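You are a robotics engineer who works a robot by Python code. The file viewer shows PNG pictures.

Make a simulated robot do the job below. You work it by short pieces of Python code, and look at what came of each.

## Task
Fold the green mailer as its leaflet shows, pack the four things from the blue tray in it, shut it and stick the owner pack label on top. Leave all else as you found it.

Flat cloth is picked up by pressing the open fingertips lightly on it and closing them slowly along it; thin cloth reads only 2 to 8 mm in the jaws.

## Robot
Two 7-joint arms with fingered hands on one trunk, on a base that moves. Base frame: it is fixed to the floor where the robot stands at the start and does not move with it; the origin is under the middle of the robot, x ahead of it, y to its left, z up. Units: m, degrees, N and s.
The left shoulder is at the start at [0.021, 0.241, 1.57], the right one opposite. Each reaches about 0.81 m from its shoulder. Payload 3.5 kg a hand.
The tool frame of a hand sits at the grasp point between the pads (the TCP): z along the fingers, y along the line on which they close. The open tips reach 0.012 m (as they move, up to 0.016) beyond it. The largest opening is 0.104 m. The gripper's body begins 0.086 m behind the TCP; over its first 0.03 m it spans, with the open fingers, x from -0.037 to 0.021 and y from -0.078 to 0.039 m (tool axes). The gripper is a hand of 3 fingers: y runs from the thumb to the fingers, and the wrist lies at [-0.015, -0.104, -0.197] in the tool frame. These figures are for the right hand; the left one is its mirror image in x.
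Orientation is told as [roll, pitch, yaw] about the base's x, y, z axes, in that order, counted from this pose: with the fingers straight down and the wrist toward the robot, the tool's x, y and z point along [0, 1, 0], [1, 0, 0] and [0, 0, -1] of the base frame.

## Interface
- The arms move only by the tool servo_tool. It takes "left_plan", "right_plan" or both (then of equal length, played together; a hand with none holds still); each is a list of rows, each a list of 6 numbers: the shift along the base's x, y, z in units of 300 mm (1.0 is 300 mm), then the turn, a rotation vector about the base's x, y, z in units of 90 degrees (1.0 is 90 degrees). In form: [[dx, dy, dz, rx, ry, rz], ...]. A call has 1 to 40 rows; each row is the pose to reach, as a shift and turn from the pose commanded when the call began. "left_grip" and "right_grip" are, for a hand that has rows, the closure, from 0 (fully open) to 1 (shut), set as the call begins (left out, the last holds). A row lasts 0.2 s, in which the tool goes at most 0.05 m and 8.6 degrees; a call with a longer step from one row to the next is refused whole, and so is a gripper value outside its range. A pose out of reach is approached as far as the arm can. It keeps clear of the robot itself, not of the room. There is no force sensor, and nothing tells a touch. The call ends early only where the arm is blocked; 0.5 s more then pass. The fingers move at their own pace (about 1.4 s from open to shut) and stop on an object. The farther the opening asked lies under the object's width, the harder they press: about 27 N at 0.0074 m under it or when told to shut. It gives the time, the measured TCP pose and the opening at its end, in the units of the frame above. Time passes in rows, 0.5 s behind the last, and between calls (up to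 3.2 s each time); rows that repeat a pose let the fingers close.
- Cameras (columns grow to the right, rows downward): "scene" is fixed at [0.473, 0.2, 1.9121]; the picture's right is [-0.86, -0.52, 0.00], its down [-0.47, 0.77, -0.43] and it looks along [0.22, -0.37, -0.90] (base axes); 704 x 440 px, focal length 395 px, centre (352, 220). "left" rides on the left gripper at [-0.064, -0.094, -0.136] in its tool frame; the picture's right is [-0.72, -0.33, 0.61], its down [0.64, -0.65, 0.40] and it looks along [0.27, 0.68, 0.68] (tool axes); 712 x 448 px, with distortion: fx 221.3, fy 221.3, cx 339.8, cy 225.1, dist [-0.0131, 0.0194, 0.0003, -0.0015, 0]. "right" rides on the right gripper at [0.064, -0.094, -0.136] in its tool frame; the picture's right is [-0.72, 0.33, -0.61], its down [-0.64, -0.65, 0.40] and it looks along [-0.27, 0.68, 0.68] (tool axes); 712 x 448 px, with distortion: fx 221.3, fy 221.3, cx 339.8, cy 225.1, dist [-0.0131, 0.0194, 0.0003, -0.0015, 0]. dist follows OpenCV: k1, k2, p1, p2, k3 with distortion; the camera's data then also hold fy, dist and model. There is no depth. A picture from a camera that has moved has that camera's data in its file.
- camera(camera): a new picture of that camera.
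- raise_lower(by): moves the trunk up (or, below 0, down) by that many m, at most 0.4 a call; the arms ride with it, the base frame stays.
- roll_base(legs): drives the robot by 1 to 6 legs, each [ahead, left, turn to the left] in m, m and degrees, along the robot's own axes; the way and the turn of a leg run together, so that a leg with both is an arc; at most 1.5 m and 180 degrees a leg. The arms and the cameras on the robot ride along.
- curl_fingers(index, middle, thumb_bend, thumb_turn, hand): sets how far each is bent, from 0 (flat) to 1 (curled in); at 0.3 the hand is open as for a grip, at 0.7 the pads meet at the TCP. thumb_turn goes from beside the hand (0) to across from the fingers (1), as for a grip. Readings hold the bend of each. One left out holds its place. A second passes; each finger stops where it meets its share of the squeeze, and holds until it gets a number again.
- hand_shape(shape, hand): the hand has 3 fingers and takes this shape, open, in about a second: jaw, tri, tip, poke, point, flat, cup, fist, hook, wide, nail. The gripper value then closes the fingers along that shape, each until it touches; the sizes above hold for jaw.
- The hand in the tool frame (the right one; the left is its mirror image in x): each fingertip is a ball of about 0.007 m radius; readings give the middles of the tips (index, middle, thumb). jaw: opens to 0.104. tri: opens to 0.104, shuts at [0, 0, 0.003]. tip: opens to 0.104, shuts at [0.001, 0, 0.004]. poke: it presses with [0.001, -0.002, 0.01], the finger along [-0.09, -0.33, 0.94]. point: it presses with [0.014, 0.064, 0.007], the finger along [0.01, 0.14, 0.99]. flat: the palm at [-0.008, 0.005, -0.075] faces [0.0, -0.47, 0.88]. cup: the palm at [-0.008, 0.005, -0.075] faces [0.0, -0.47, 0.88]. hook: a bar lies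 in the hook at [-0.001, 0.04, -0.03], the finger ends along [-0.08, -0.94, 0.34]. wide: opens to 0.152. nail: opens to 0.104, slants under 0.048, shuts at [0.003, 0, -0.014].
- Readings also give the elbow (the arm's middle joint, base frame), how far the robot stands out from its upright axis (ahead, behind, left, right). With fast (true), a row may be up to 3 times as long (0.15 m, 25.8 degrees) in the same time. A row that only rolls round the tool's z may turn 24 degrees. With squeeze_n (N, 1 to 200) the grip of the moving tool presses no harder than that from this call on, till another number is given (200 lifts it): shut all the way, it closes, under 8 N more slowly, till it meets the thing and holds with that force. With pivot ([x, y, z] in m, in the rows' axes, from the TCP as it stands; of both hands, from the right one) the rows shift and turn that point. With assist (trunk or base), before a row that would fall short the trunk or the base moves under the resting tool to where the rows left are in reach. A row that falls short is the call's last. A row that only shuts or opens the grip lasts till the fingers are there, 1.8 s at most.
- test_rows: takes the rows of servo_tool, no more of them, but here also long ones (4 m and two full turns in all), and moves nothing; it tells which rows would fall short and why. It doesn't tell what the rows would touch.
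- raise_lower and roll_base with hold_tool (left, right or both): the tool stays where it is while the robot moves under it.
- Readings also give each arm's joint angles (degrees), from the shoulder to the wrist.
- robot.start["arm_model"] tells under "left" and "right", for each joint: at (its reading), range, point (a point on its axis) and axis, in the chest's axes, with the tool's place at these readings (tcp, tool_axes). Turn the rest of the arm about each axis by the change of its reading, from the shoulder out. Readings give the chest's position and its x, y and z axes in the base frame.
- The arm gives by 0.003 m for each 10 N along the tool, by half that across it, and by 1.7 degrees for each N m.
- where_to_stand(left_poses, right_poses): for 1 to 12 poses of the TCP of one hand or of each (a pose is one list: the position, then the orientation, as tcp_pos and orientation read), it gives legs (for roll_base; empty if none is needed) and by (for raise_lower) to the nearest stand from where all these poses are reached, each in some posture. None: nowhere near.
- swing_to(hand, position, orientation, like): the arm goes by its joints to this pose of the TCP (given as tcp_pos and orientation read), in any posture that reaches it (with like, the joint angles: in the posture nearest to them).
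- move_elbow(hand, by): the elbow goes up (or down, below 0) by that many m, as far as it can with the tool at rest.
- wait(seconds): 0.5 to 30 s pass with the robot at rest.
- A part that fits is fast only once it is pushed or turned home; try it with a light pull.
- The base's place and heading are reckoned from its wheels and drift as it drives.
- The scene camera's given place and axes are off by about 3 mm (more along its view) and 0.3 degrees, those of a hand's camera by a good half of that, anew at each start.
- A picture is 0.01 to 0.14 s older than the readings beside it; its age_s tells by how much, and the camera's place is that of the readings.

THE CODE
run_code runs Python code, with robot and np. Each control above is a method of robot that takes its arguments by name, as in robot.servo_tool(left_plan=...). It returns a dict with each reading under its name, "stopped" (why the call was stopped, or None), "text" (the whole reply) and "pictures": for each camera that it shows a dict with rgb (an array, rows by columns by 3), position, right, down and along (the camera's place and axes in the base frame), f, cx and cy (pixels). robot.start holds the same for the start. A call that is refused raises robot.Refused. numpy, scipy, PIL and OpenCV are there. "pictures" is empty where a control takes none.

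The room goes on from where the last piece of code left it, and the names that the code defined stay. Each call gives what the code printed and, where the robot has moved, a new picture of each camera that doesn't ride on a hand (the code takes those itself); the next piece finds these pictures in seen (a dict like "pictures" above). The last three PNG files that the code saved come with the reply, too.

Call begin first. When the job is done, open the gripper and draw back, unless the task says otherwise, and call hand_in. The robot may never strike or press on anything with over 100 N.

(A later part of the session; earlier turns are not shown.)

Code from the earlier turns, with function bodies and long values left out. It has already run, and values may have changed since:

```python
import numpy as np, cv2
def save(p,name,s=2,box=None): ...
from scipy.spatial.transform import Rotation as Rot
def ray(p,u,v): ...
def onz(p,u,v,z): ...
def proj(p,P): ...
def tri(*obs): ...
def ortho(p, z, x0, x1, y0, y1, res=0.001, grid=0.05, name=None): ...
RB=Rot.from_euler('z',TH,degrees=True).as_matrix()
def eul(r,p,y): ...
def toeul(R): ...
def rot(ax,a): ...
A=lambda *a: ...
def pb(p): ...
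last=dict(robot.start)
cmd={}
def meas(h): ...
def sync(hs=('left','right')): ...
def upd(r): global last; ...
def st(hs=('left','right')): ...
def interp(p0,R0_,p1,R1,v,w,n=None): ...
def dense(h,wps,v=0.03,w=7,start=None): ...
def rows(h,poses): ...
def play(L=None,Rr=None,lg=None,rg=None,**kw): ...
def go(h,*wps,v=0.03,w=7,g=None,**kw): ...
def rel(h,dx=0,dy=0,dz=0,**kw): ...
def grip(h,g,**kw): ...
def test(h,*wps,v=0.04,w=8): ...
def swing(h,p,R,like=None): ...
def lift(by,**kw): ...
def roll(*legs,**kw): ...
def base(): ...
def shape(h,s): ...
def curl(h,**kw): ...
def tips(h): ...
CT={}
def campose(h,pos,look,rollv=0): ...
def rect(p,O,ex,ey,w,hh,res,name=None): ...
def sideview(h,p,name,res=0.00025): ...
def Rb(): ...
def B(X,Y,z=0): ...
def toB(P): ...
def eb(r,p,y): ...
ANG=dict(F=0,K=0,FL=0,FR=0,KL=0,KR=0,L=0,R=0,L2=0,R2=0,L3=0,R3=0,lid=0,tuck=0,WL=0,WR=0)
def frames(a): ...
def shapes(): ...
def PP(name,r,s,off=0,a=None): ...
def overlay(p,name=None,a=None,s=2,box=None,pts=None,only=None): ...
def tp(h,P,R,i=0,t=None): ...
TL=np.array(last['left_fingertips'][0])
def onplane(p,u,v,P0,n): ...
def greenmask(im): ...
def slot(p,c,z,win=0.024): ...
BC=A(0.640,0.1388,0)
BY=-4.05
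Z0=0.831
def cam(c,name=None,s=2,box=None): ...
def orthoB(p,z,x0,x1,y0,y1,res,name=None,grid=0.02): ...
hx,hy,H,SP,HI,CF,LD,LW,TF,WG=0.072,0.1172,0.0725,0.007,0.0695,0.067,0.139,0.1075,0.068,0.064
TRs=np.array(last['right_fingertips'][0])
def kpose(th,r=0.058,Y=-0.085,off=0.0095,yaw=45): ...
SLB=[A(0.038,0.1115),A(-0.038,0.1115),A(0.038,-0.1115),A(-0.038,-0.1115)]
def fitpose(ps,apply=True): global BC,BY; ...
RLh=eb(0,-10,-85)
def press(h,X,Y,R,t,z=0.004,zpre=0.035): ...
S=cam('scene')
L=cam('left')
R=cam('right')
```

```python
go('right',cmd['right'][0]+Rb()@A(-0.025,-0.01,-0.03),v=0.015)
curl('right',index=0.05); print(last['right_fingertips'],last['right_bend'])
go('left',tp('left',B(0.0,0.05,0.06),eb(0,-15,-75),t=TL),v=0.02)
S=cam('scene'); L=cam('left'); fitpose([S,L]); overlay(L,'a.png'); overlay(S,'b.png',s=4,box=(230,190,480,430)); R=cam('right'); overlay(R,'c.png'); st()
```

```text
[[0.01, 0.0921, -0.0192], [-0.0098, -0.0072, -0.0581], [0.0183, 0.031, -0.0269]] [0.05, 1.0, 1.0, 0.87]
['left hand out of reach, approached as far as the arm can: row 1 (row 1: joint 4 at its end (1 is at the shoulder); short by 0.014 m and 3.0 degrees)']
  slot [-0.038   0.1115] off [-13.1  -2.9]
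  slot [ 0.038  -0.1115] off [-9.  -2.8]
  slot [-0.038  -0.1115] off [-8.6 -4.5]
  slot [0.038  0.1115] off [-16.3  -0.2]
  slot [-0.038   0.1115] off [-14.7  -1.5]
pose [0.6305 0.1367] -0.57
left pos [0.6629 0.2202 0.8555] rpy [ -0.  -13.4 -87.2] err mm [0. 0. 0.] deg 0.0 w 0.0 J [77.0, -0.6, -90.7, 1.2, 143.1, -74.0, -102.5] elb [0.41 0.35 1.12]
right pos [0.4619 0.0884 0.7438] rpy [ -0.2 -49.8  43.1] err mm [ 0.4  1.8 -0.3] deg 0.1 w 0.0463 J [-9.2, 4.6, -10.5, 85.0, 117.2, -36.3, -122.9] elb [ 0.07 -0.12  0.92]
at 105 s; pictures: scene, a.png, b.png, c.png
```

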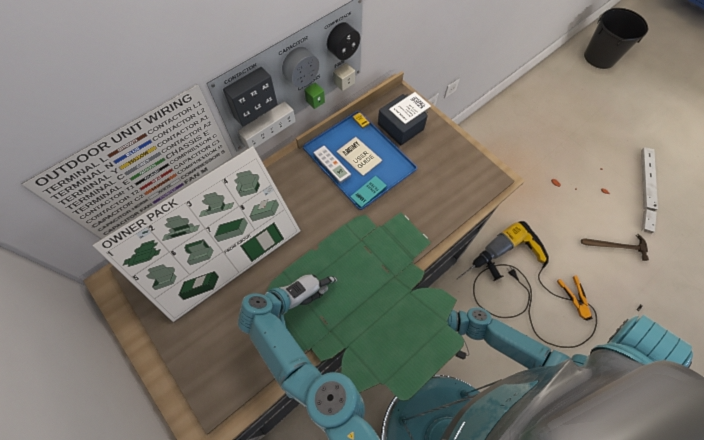

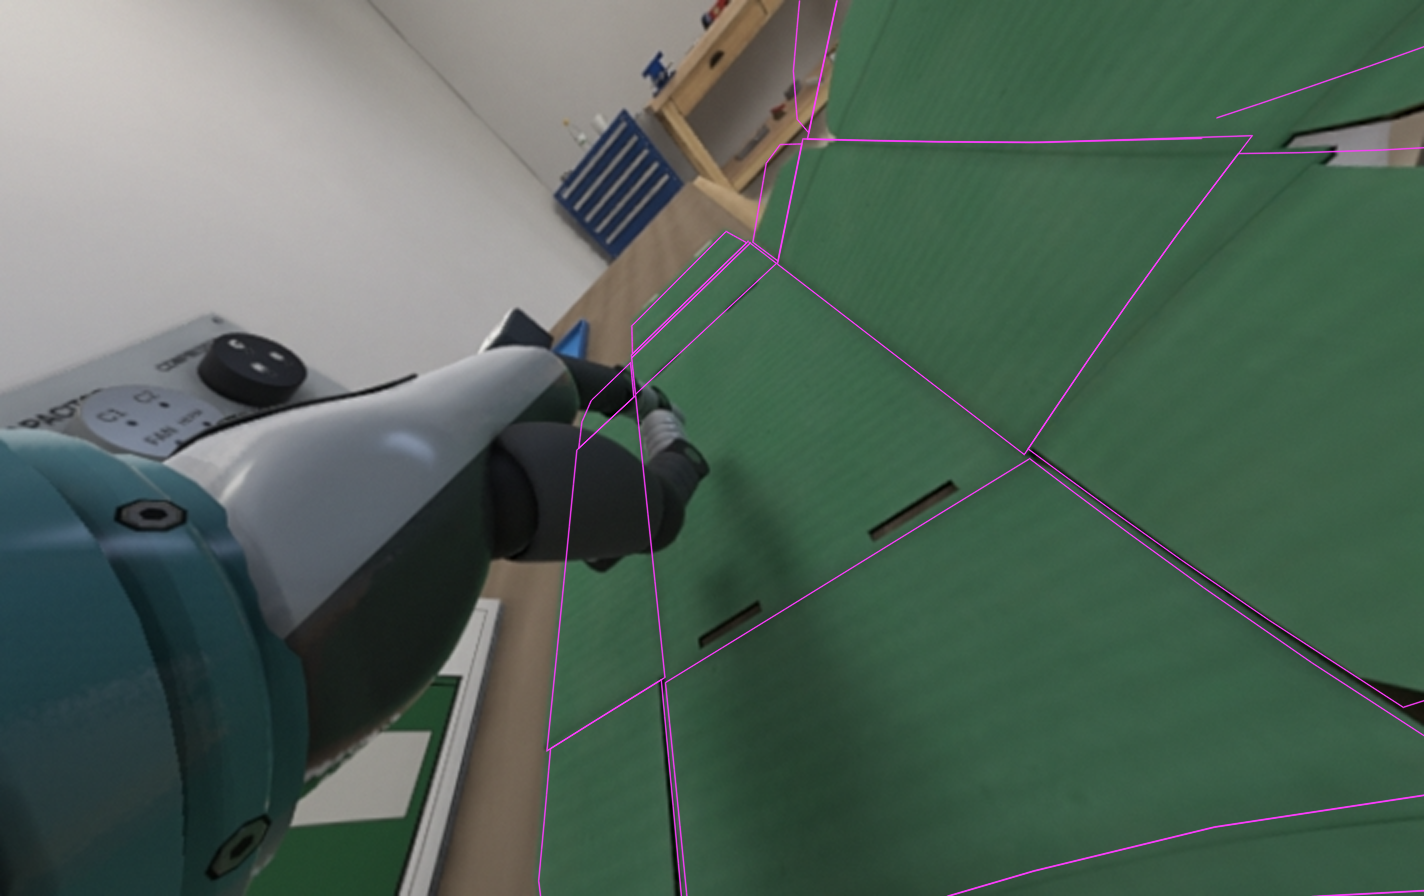

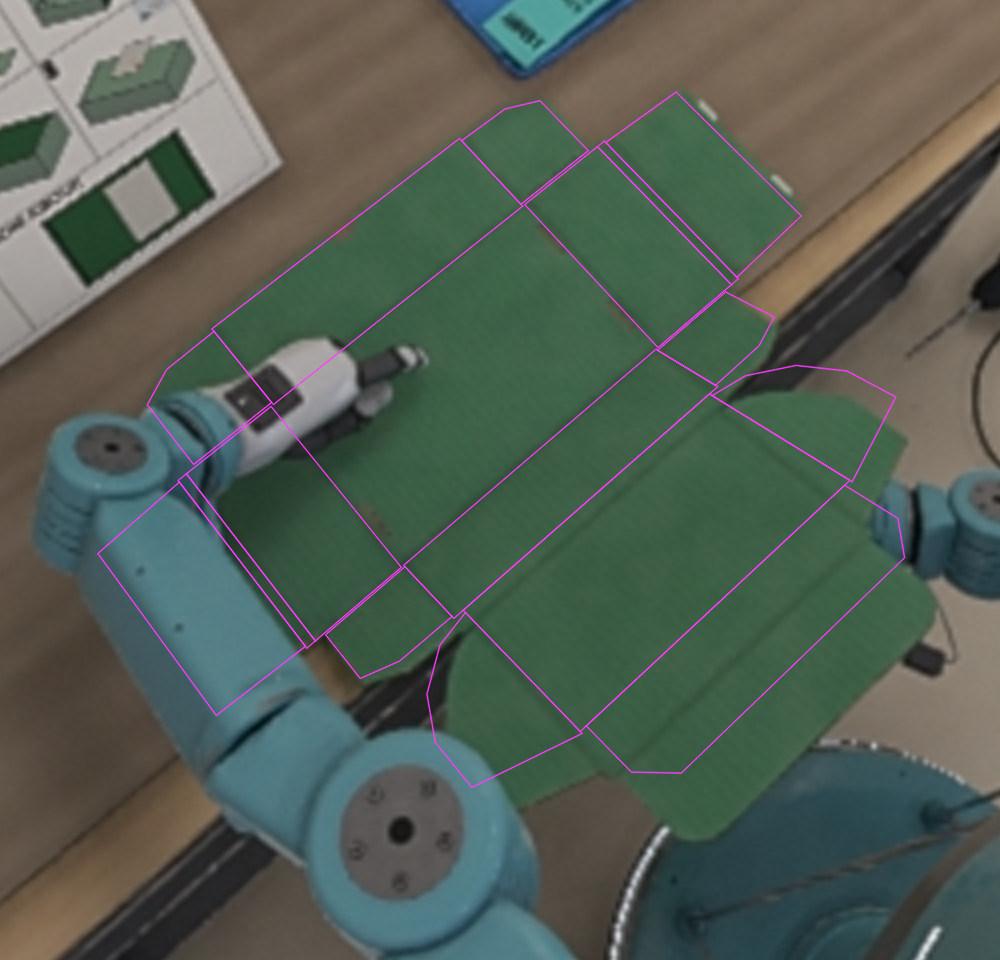

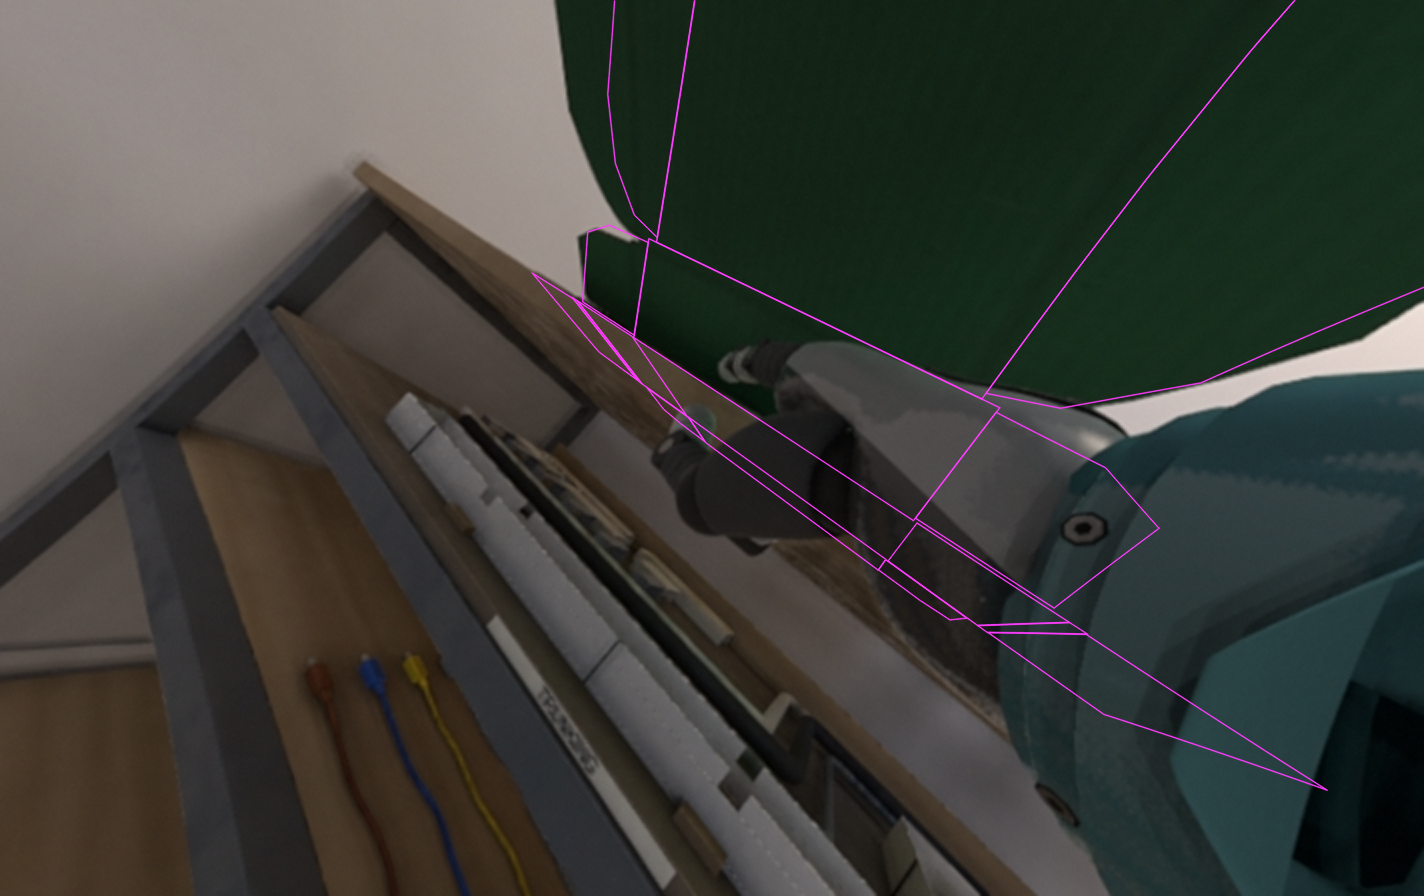

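```python
ANG['K']=31
p,R=cmd['left']
print(test('left',p+A(-0.02,0.015,0.025)))
print(test('left',p+A(-0.005,0.003,0.003)))
go('left',p+A(-0.02,0.015,0.025),v=0.008); st('left')
```

```text
left hand would fall short: row 1 (row 1: joint 4 at its end (1 is at the shoulder); short by 0.035 m and 0.0 degrees; another posture of the arm reaches the last pose; with assist the robot looks for a place from which the rows are in reach)
left fingertips at the last pose, as now bent (base frame): [[0.656, -0.027, 0.894], [0.699, 0.046, 0.934], [0.661, 0.01, 0.913]]
left hand would fall short: row 1 (row 1: joint 4 at its end (1 is at the shoulder); short by 0.005 m and 0.0 degrees; another posture of the arm reaches the last pose; with assist the robot looks for a place from which the rows are in reach)
left fingertips at the last pose, as now bent (base frame): [[0.667, -0.043, 0.872], [0.71, 0.03, 0.912], [0.672, -0.006, 0.891]]
['left hand out of reach, approached as far as the arm can: row 1 (row 1: joint 4 at its end (1 is at the shoulder); short by 0.005 m and 0.0 degrees)']
left pos [0.6631 0.2234 0.8549] rpy [ -0.  -13.4 -87.2] err mm [0. 0. 0.] deg 0.0 w 0.0 J [77.1, -0.5, -90.7, 1.1, 143.1, -74.2, -102.5] elb [0.41 0.35 1.12]
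at 105 s; pictures: scene
```

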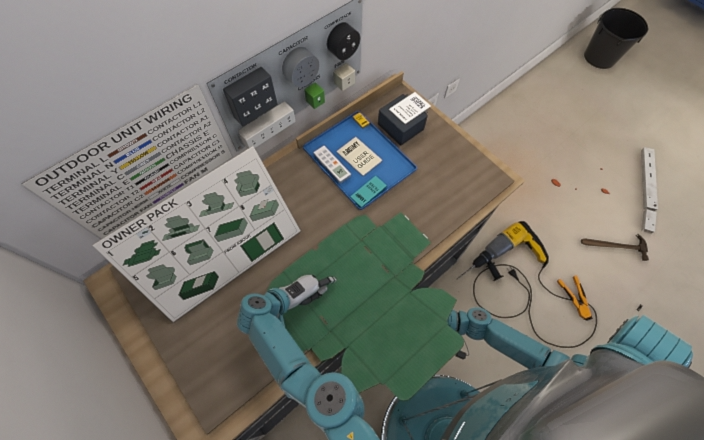

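```python
from scipy.optimize import least_squares
AM=robot.start['arm_model']
def chest():
    return RB.T@np.array(last['chest position']), RB.T@np.array(last['chest axes']).T
def fk(h,q,full=False,ch=None):
    m=AM[h]; R=np.eye(3); t=np.zeros(3); pts=[]
    for i in range(7):
        p=np.array(m['point'][i]); pts.append(R@p+t)
        Ri=rot(m['axis'][i],q[i]-m['at'][i]); t=t+R@(p-Ri@p); R=R@Ri
    c,C=ch or chest()
    P=c+C@(R@np.array(m['tcp'])+t); Rt=C@R@np.array(m['tool_axes']).T
    return (P,Rt,[c+C@x for x in pts]) if full else (P,Rt)
for h in ['left','right']:
    P,Rt=fk(h,last[h+'_joint angles']); print(P-meas(h)[0],np.degrees(Rot.from_matrix(Rt@meas(h)[1].T).magnitude()))
def ik(h,p,R,q0=None,wq=0.0003):
    q0=np.array(last[h+'_joint angles'] if q0 is None else q0,float); rg=np.array(AM[h]['range'],float); rg[3,0]=15
    def f(q):
        P,Rt=fk(h,q); return np.r_[(P-p)*10,Rot.from_matrix(Rt@R.T).as_rotvec()*2,(q-q0)*wq]
    s=least_squares(f,np.clip(q0,rg[:,0]+1,rg[:,1]-1),bounds=(rg[:,0],rg[:,1])); return s.x,np.abs(s.fun[:6]).max()
for j4 in (2,8,12,16,20,30,40,50):
    q=list(last['left_joint angles']); q[3]=j4; pts=fk('left',q,True)[2]; print(j4,np.linalg.norm(pts[5]-pts[1]).round(4))
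pT,RT=tp('left',B(0.02,0.05,0.07),eb(0,-15,-75),t=TL)
q,e=ik('left',pT,RT,[80,16,-95,45,130,-55,-78]); print(q.round(1),e)
q0=np.array(last['left_joint angles'])
for s in np.linspace(0,1,6):
    P,Rt=fk('left',q0+(q-q0)*s); print(toB(P+Rt@TL).round(3),toB(P+Rt@CT['left'][0]).round(3))
```

```text
[-0.00050909  0.00034983  0.00088341] 0.1419026833947957
[-0.00062174 -0.00026146  0.00076974] 0.08599236490646711
2 0.581
8 0.5826
12 0.5829
16 0.5824
20 0.5812
30 0.5752
40 0.5648
50 0.5501
[ 78.8  30.7 -91.   60.6 133.1 -44.3 -73.2] 0.00011418639848619301
[0.021 0.028 0.037] [-0.041  0.206  0.135]
[0.031 0.035 0.035] [-0.037  0.21   0.137]
[0.037 0.042 0.037] [-0.039  0.212  0.14 ]
[0.037 0.046 0.044] [-0.046  0.214  0.146]
[0.031 0.049 0.054] [-0.059  0.215  0.153]
[0.02 0.05 0.07] [-0.078  0.215  0.163]
at 105 s; pictures: none, as the robot has not moved
```

```python
swing('left',pT,RT,like=[float(x) for x in q]); st('left')
go('right',tp('right',B(-0.15,-0.03,0.0),eb(0,-52,45),t=TRs),v=0.02)
r=roll([0.04,0,0],hold_tool='both'); base(); st()
def reach(h,p,R):
    c,C=chest(); sh=c+C@A(0.02,0.2405 if h=='left' else -0.2405,0)
    return round(float(np.linalg.norm(p+R@A(0.015 if h=='left' else -0.015,-0.104,-0.197)-sh)),3)
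RLh=eb(0,-15,-82)
print(reach('left',*tp('left',B(0.03,0.02,0.003),RLh,t=TL)))
S=cam('scene'); L=cam('left'); fitpose([S,L]); overlay(L,'a.png'); overlay(S,'b.png',s=4,box=(230,190,480,430))
```

```text
left pos [0.65   0.2464 0.8868] rpy [ -0.1 -14.8 -75.8] err mm [0. 0. 0.] deg 0.0 w 0.0 J [77.4, 30.7, -87.8, 60.8, 129.5, -45.7, -71.4] elb [0.38 0.51 1.13]
robot (bench) [0.101 0.143] -0.1 chest [0.144 0.143 1.22 ] [[0.9448, -0.3062, -0.1169], [0.3083, 0.9513, 0.0], [0.1112, -0.036, 0.9931]] [-0.313, 0.441]
left pos [0.6492 0.2472 0.8874] rpy [ -0.2 -14.8 -75.9] err mm [0. 0. 0.] deg 0.0 w 0.0 J [77.1, 38.3, -90.1, 76.2, 125.0, -39.2, -64.3] elb [0.41 0.55 1.13]
right pos [0.457  0.0707 0.7486] rpy [  0.  -51.7  44.3] err mm [0. 0. 0.] deg 0.0 w 0.0463 J [-16.6, 5.4, -7.0, 89.5, 119.6, -42.5, -125.8] elb [ 0.07 -0.12  0.93]
0.549
  slot [-0.038   0.1115] off [1.3 0.2]
  slot [ 0.038  -0.1115] off [-0.5 -1.7]
  slot [-0.038  -0.1115] off [ 0.8 -1.4]
  slot [0.038  0.1115] off [-0.2  0.1]
  slot [-0.038   0.1115] off [1.6 0.8]
pose [0.631  0.1363] -0.78
at 110 s; pictures: scene, a.png, b.png
```

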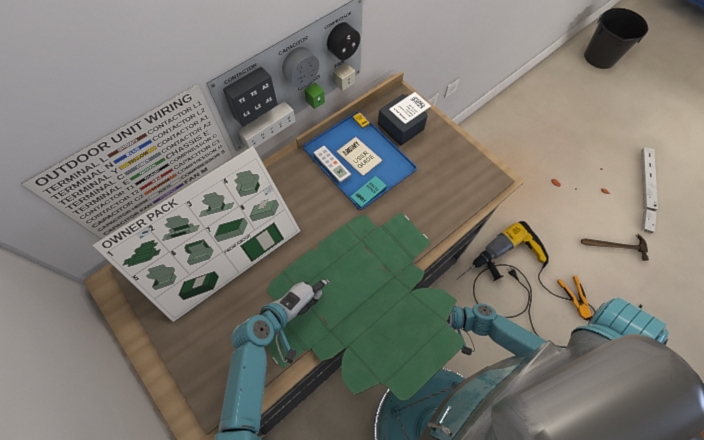

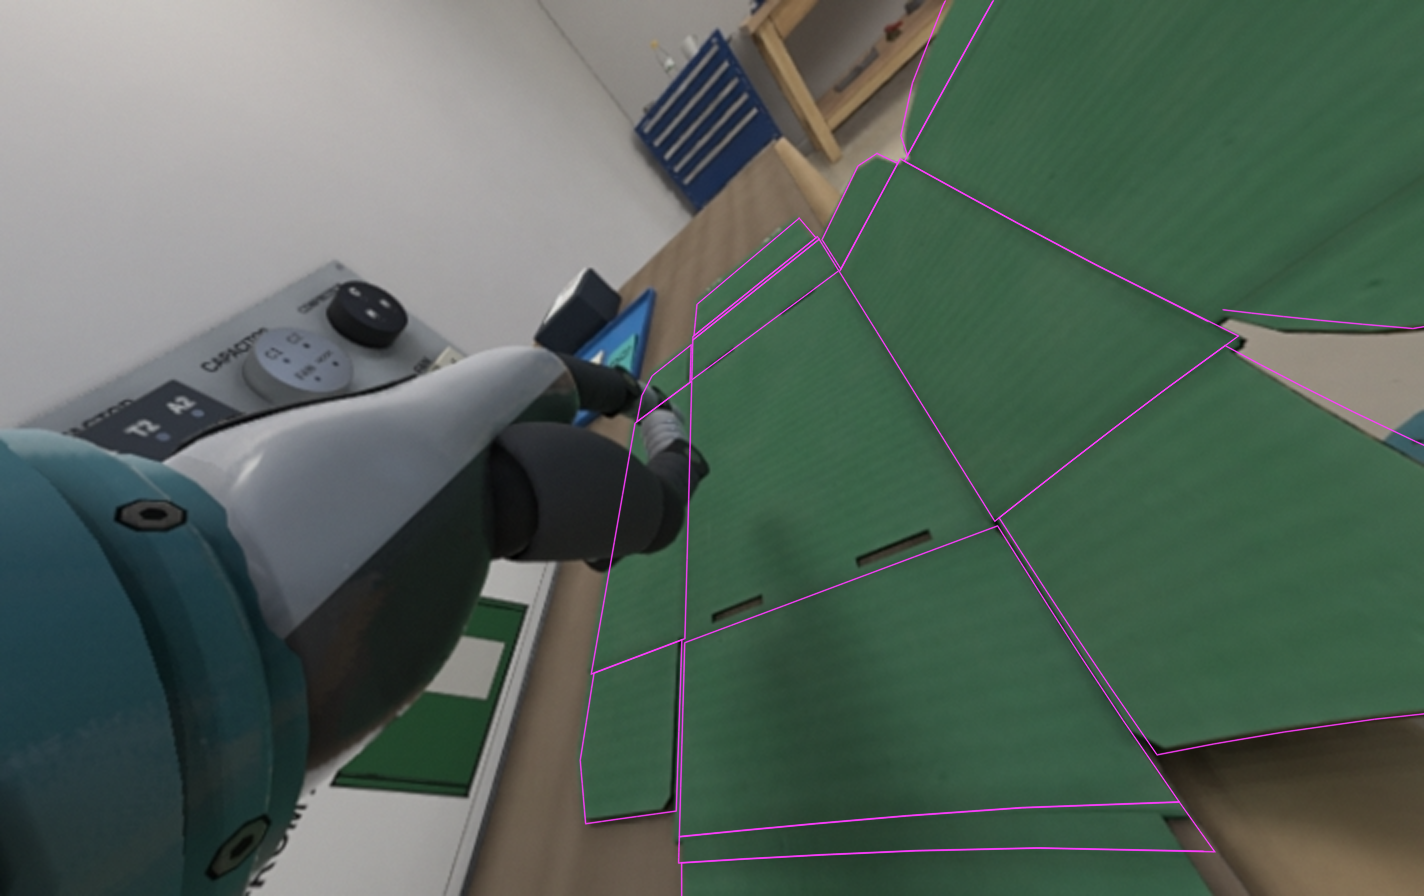

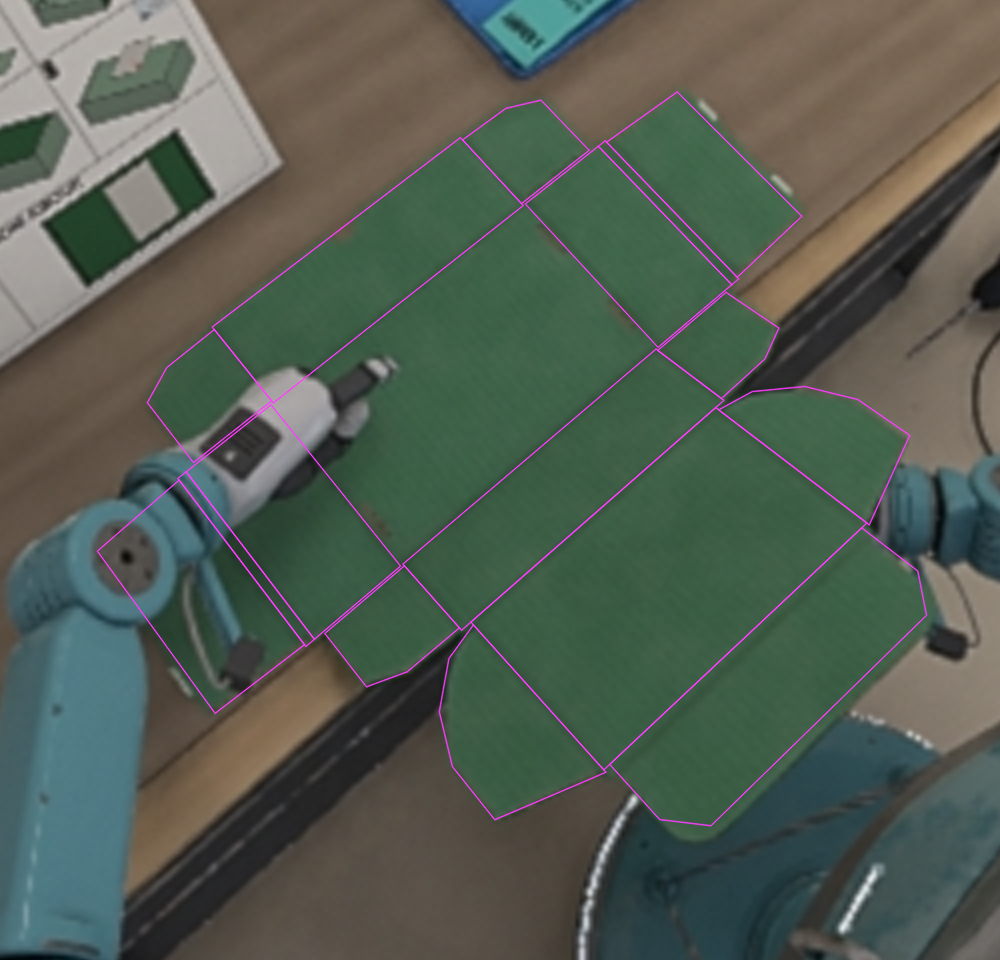

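```python
RLh=eb(0,-15,-85); print(reach('left',*tp('left',B(0.025,0.025,0.003),RLh,t=TL)))
press('left',0.025,0.025,RLh,TL,0.002)
path=[kpose(t,r=0.058,Y=0.005) for t in range(25,116,5)]
print(test('right',*path))
go('right',*path[:11],v=0.01); st()
go('right',*path[11:],v=0.01); st(); print(last['right_fingertips'][0],toB(tips('right'))[0].round(4),toB(PP('K',0.058,0.005,-0.0095,{'K':115})).round(4))
ANG['K']=108
S=cam('scene');L=cam('left'); overlay(L,'a.png'); R=cam('right'); overlay(R,'b.png'); overlay(S,'c.png',s=4,box=(230,190,480,430));
```

```text
0.556
left pos [0.6667 0.2199 0.8229] rpy [ -0.3 -15.4 -85.8] err mm [ 1.2 -0.6  3.6] deg 0.5 w 0.0 J [69.1, 20.8, -81.9, 45.2, 129.7, -55.1, -88.2] elb [0.43 0.46 1.08]
[[0.0255 0.0218 0.0106]
 [0.0429 0.1075 0.0462]
 [0.0176 0.0603 0.0256]]
every row is in reach
right fingertips at the last pose, as now bent (base frame): [[0.591, -0.04, 0.891], [0.506, -0.105, 0.88], [0.537, -0.058, 0.87]]
left pos [0.6679 0.2187 0.8251] rpy [ -0.2 -16.  -85.5] err mm [ 2.4 -1.8  5.8] deg 1.0 w 0.0 J [69.0, 20.8, -81.5, 45.2, 130.1, -55.0, -88.2] elb [0.43 0.46 1.08]
right pos [0.4937 0.0895 0.8198] rpy [ -0.3 -34.2  44.9] err mm [-1.9 -0.6 -1.1] deg 0.6 w 0.0472 J [-8.8, 17.4, -21.4, 116.1, 46.6, -29.8, -39.4] elb [ 0.11 -0.18  0.93]
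left pos [0.6687 0.2188 0.8225] rpy [ -0.2 -15.6 -85.3] err mm [ 3.3 -1.8  3.2] deg 0.8 w 0.0958 J [69.0, 20.7, -81.7, 45.2, 129.8, -54.7, -87.9] elb [0.43 0.46 1.08]
right pos [0.5308 0.084  0.8327] rpy [ -0.4 -27.7  44.5] err mm [ 0.2 -0.5  0.8] deg 0.4 w 0.0512 J [-0.8, 12.8, -18.6, 115.5, 38.1, -44.5, -30.9] elb [ 0.15 -0.16  0.92]
[0.0131, 0.0978, -0.0244] [-0.0559  0.0092  0.0687] [-0.0561  0.005   0.0581]
at 117 s; pictures: scene, a.png, b.png, c.png
```

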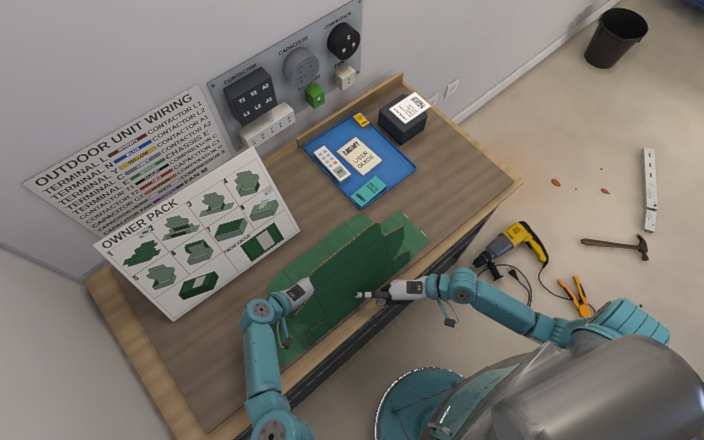

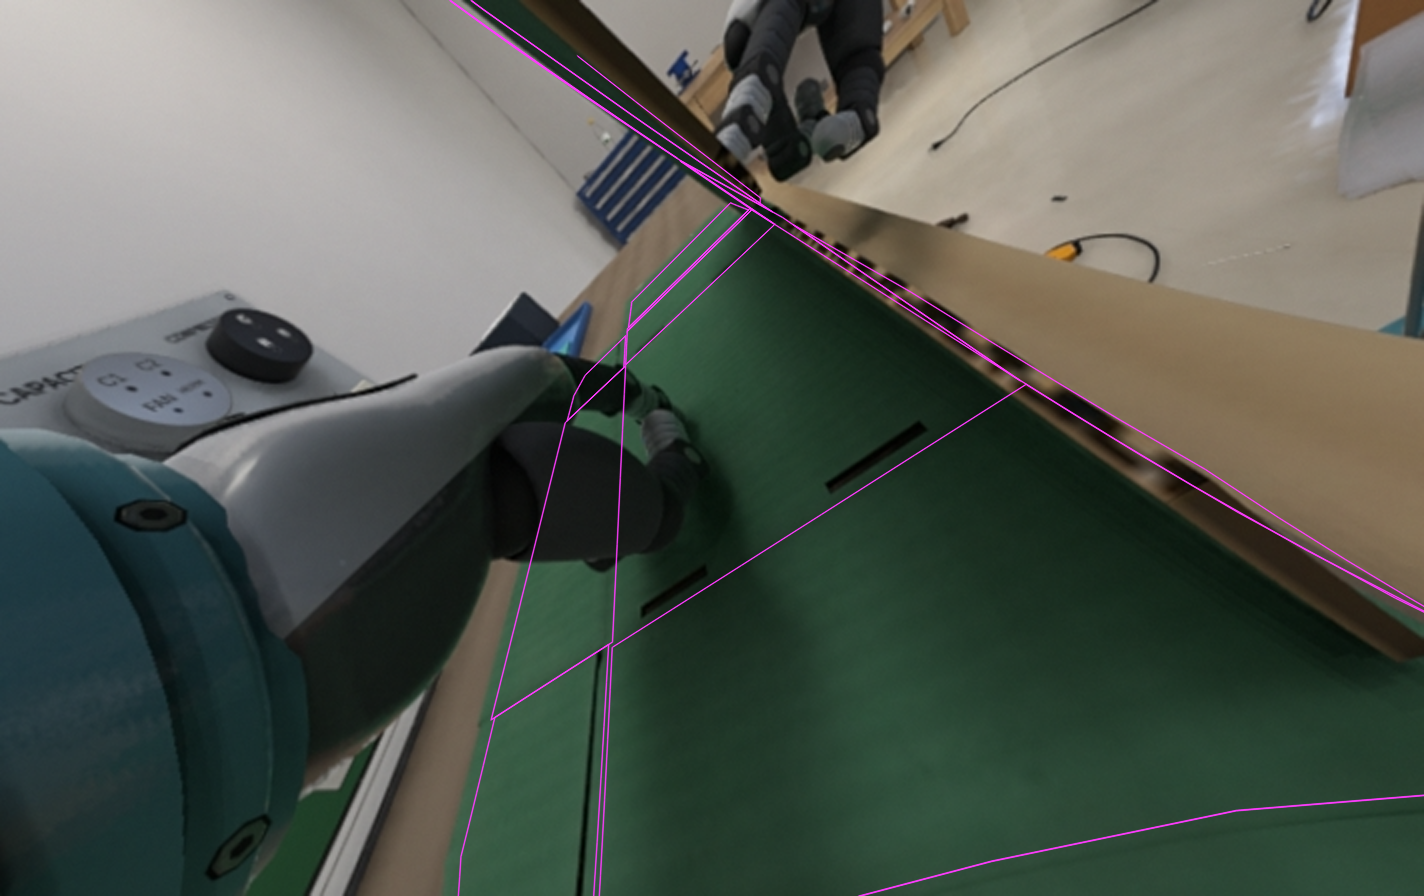

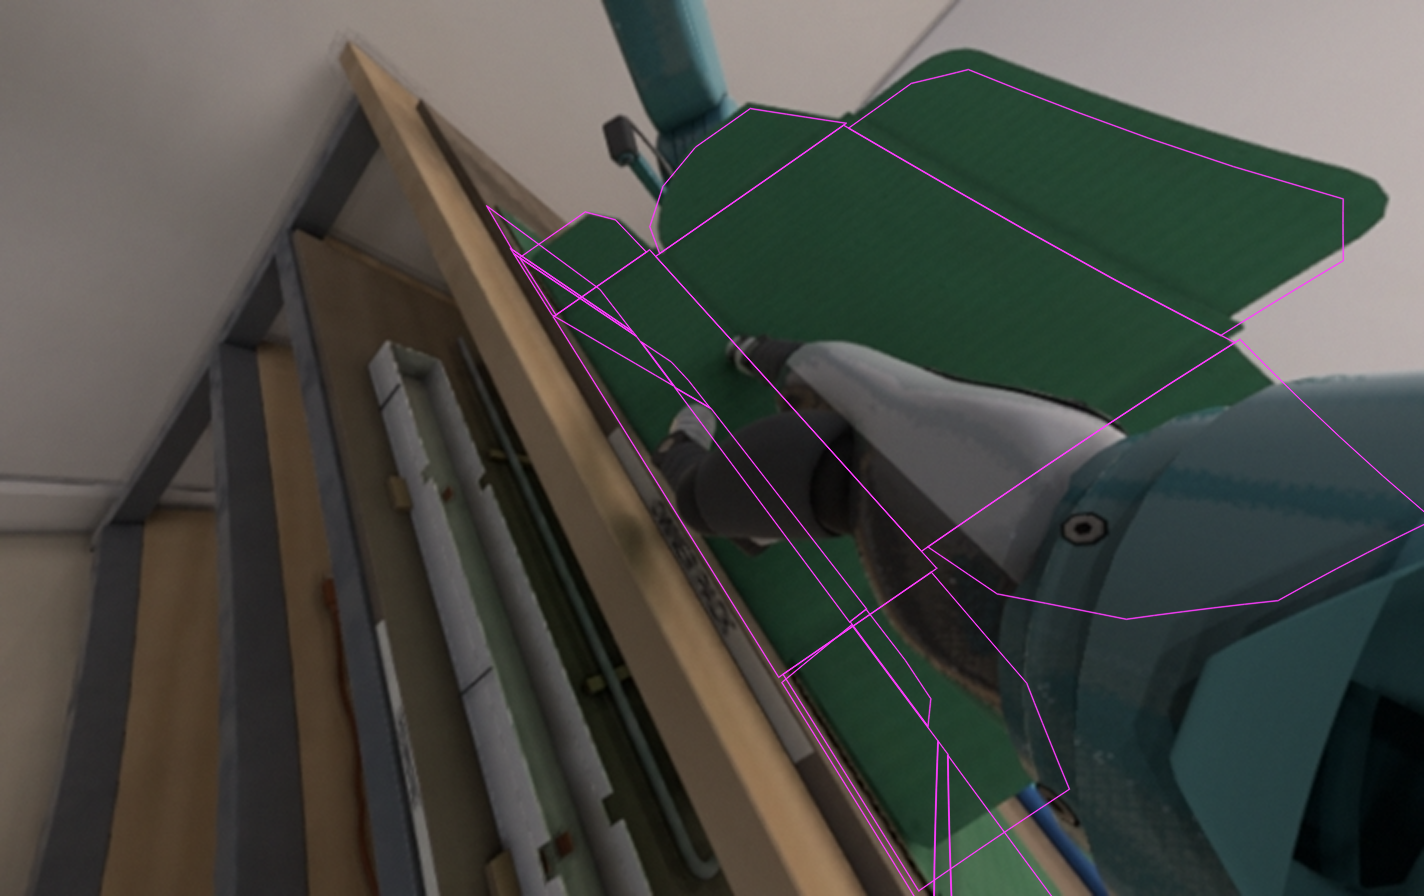

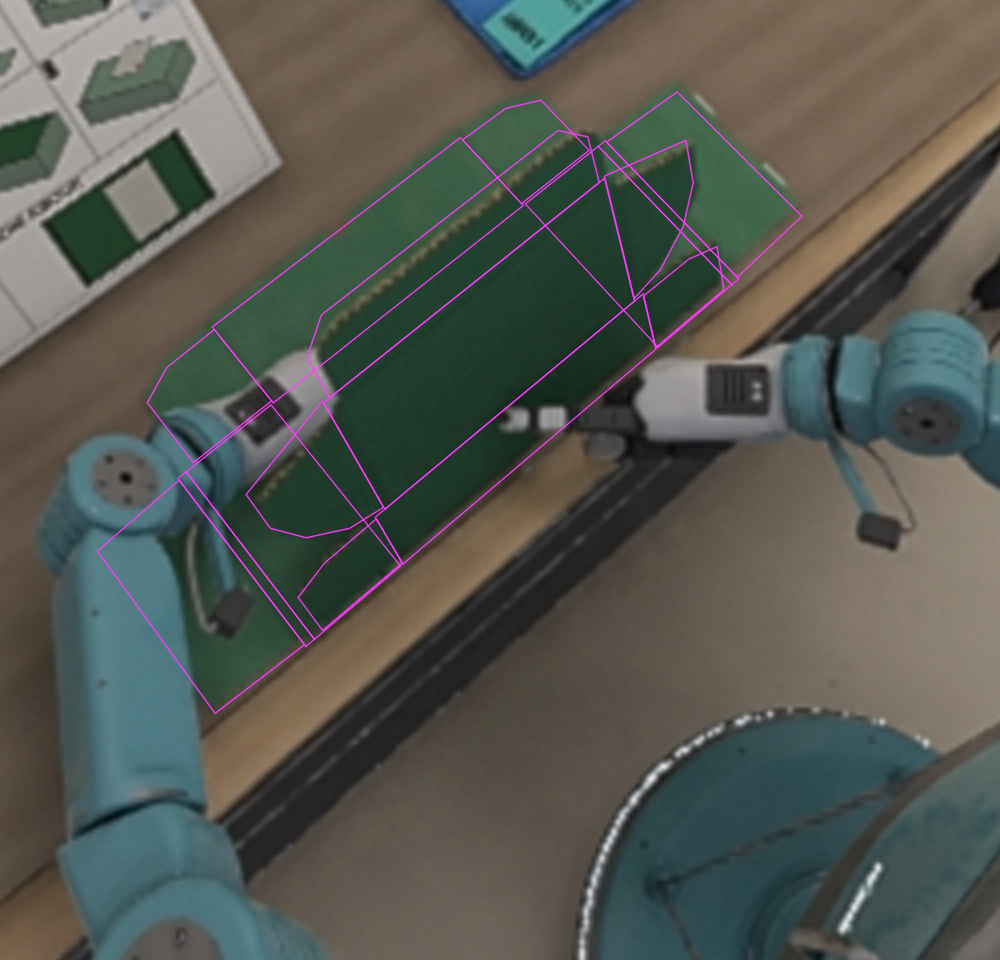

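```python
def kback():
    go('right',*[kpose(t,r=0.052,Y=0.005,off=0.014) for t in range(105,44,-5)],v=0.01)
    curl('right',index=0.05)
kback(); st(); print(last['right_fingertips'][0])
def wall_from_pt(p,u,v,Y):
    q=toB(onplane(p,u,v,B(0,Y,0),Rb()@A(0,1,0))); return q
ANG['K']=65
S=cam('scene');L=cam('left'); fitpose([L,S]); overlay(L,'a.png'); R=cam('right'); overlay(R,'b.png'); overlay(S,'c.png',s=4,box=(230,190,480,430));
```

```text
left pos [0.6682 0.2188 0.8223] rpy [ -0.4 -15.8 -85.3] err mm [ 2.7 -1.7  3. ] deg 1.0 w 0.0963 J [68.9, 20.8, -81.7, 45.4, 129.9, -54.7, -88.0] elb [0.43 0.46 1.08]
right pos [0.4824 0.1003 0.7832] rpy [ -0.1 -44.2  44.4] err mm [ 0.4  1.2 -0.7] deg 0.2 w 0.046 J [7.3, 37.2, -55.6, 102.6, 69.2, 13.1, -45.5] elb [ 0.18 -0.26  0.96]
[0.0116, 0.0908, -0.0194]
  slot [0.038  0.1115] off [2.5 0.7]
  slot [-0.038   0.1115] off [3.5 1.1]
  slot [-0.038   0.1115] off [ 3.9 -0.7]
  slot [ 0.038  -0.1115] off [ 5.3 -1.6]
  slot [-0.038  -0.1115] off [ 5.5 -2.1]
pose [0.6353 0.1359] -0.27
at 121 s; pictures: scene, a.png, b.png, c.png
```

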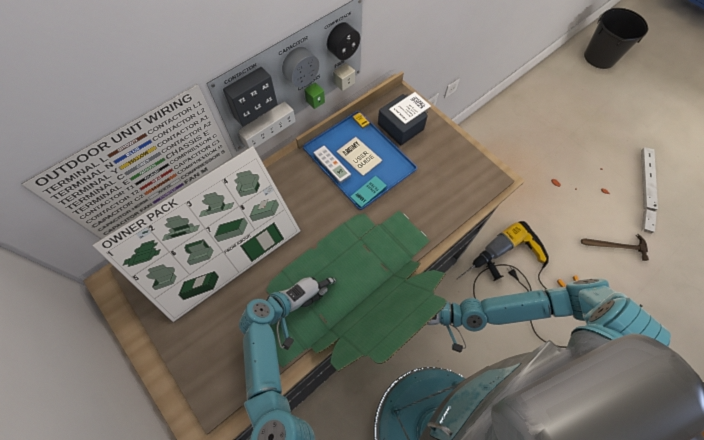

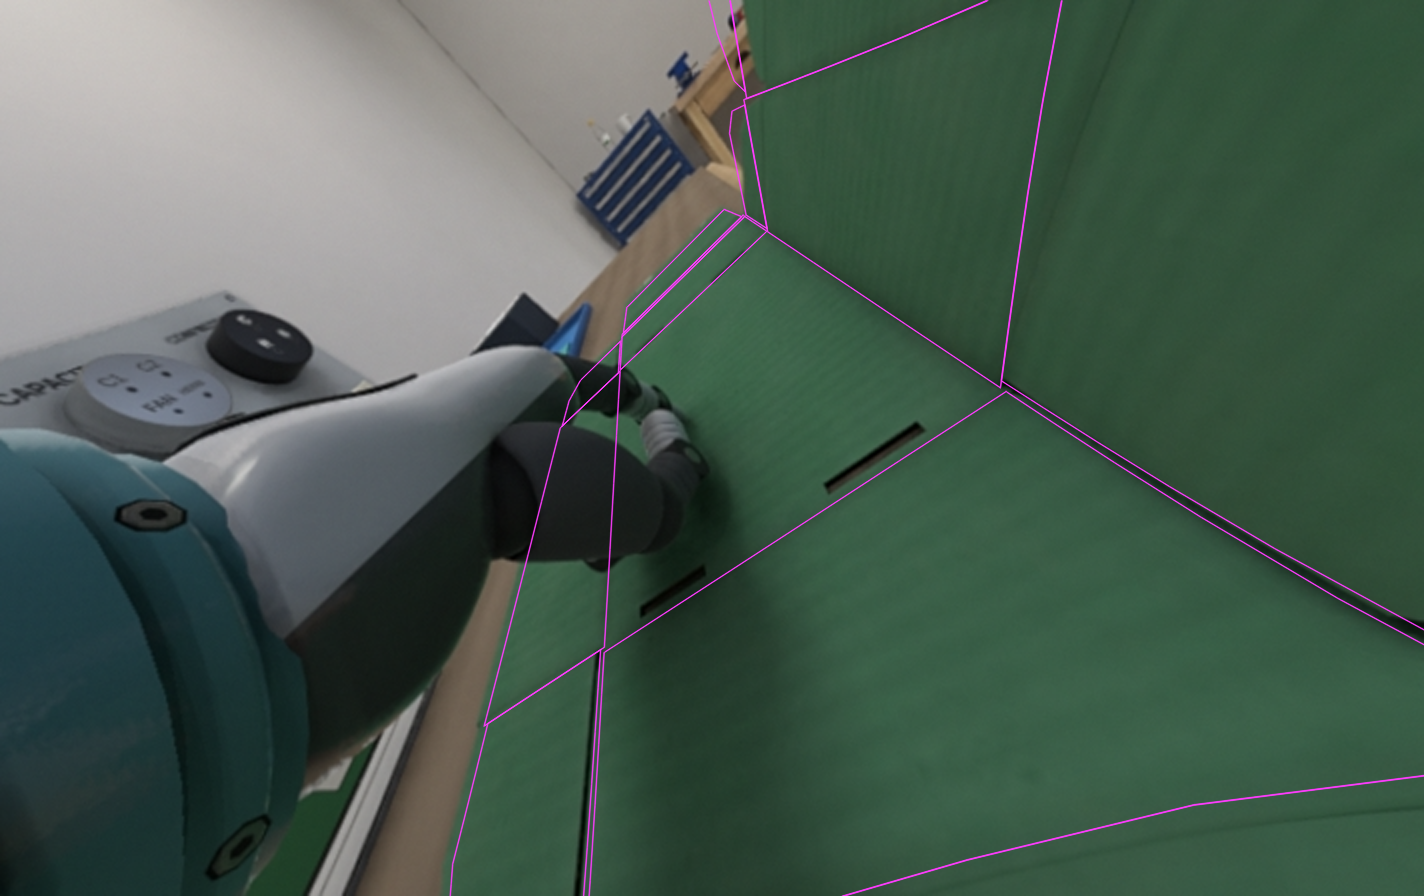

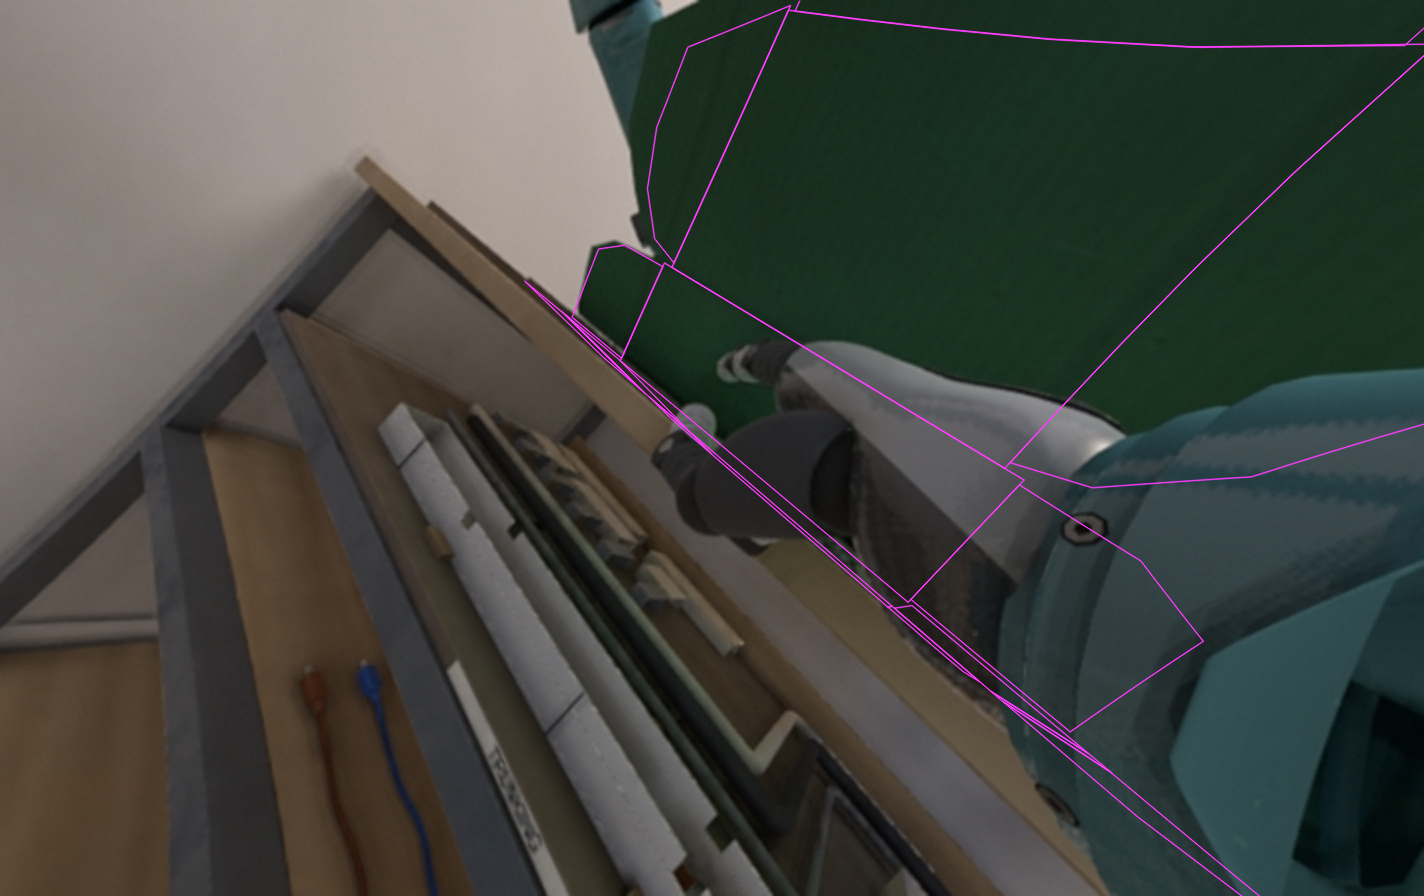

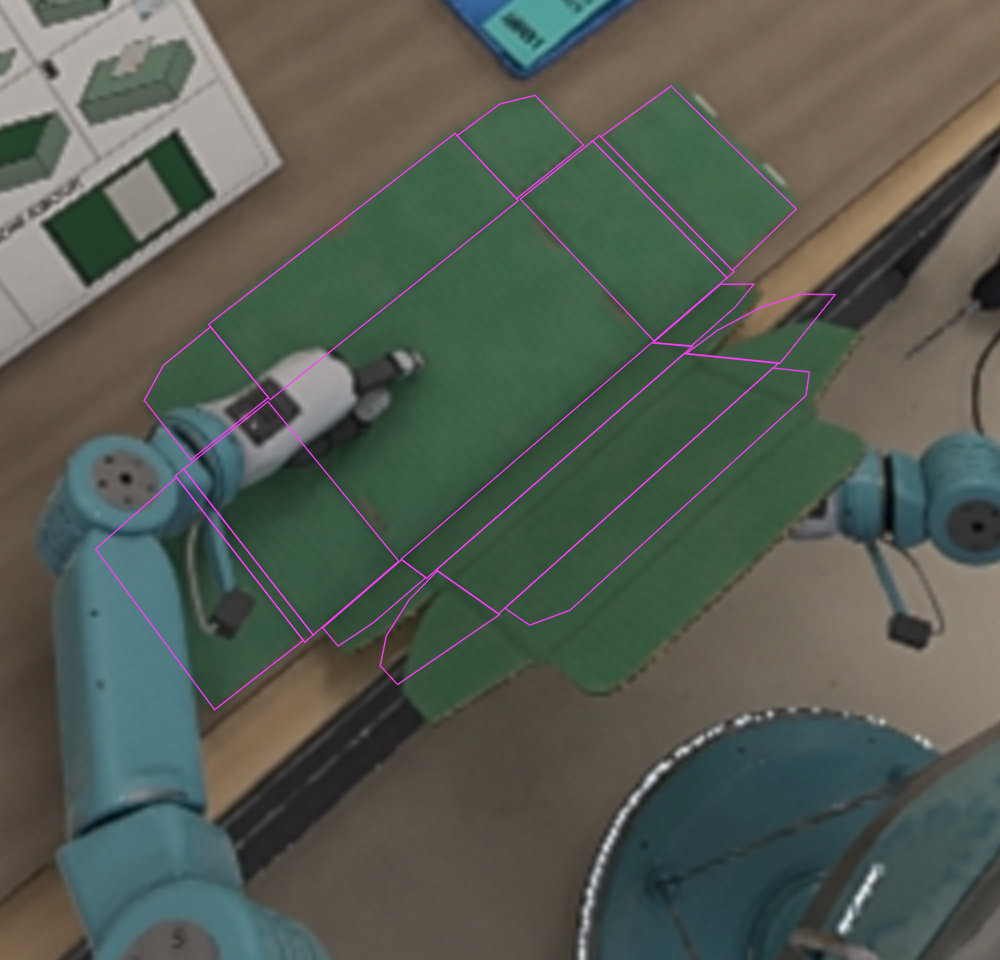

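```python
def prep(p,s=2):
    im=p['rgb']
    if 'dist' in p:
        K=np.array([[p['f'],0,p['cx']],[0,p['fy'],p['cy']],[0,0,1]]); im=cv2.undistort(im,K,np.array(p['dist'],float))
    im=cv2.resize(im,None,fx=s,fy=s,interpolation=cv2.INTER_LINEAR).astype(float)
    im=cv2.GaussianBlur(im,(0,0),1.0)
    r,g,b=im[...,0],im[...,1],im[...,2]; t=im.sum(-1)+10
    green=((g-r)/t>0.055)&((g-b)/t>0.035)
    bgm=((r-b)/t>0.03)&((r-g)/t>0.005)&(t>120)
    return dict(p=p,s=s,w=green*1.0-bgm*1.0)
def render(pp,a,only=None):
    p,s=pp['p'],pp['s']; m=np.zeros(pp['w'].shape,np.uint8); f=frames(a)
    polys=[[A(x*hx,y*hy,0.0015) for x,y in ((1,1),(1,-1),(-1,-1),(-1,1))]]
    for k,poly in shapes().items():
        O,e,h,n=f[k]; polys.append([O+r*e+t*h for r,t in poly])
    Rc=np.stack([p['right'],p['down'],p['along']],1); o=A(BC[0],BC[1],Z0); Rbb=Rb()
    for Q in polys:
        C=(np.array(Q)@Rbb.T+o-p['position'])@Rc; out=[]
        for i in range(len(C)):
            c0,c1=C[i],C[(i+1)%len(C)]
            if c0[2]>0.01: out.append(c0)
            if (c0[2]>0.01)!=(c1[2]>0.01): out.append(c0+(c1-c0)*(0.01-c0[2])/(c1[2]-c0[2]))
        if len(out)<3: continue
        C=np.array(out); uv=(A(p['cx'],p['cy'])+p['f']*C[:,:2]/C[:,2:]+0.5)*s-0.5
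        cv2.fillPoly(m,[(uv*8).astype(np.int32)],1,cv2.LINE_8,3)
    return m
def fitang(ps,keys,steps=(8,4,2,1,0.5),apply=True):
    global BC,BY
    pps=[prep(p) for p in ps]; a=dict(ANG); BC0,BY0=BC.copy(),BY
    wts=[1.0 if 'dist' not in p else 0.15 for p in ps]
    def sc(): return sum(w*(pp['w']*render(pp,a)).sum() for w,pp in zip(wts,pps))
    def add(k,d):
        global BC,BY
        if k=='x': BC=BC+A(d*0.001,0,0)
        elif k=='y': BC=BC+A(0,d*0.001,0)
        elif k=='yaw': BY+=d*0.3
        else: a[k]+=d
    best=sc()
    for stp in steps:
        for it in range(6):
            imp=False
            for k in keys:
                for d in (stp,-stp):
                    add(k,d); v=sc()
                    if v>best: best=v; imp=True; break
                    add(k,-d)
            if not imp: break
    print({k:a[k] for k in keys if k in a},BC.round(4),round(BY,2))
    if apply: ANG.update(a)
    else: BC,BY=BC0,BY0
    return a
LD=0.1425;TF=0.070
fitang([S],['K'])
go('right',*[kpose(t,r=0.052,Y=0.005) for t in range(50,116,5)],v=0.01); 
S=cam('scene'); ANG['K']=105; fitang([S],['K'])
upd(robot.wait(seconds=30))
S=cam('scene'); fitang([S],['K'])
kback(); S=cam('scene'); ANG['K']=60; fitang([S],['K']); overlay(S,'c.png',s=4,box=(230,190,480,430))
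upd(robot.wait(seconds=10)); S=cam('scene'); fitang([S],['K']);
```

```text
{'K': 55.5} [0.6353 0.1359 0.    ] -0.27
{'K': 109.0} [0.6353 0.1359 0.    ] -0.27
{'K': 111.0} [0.6353 0.1359 0.    ] -0.27
{'K': 75.0} [0.6353 0.1359 0.    ] -0.27
{'K': 75.0} [0.6353 0.1359 0.    ] -0.27
at 169 s; pictures: scene, c.png
```

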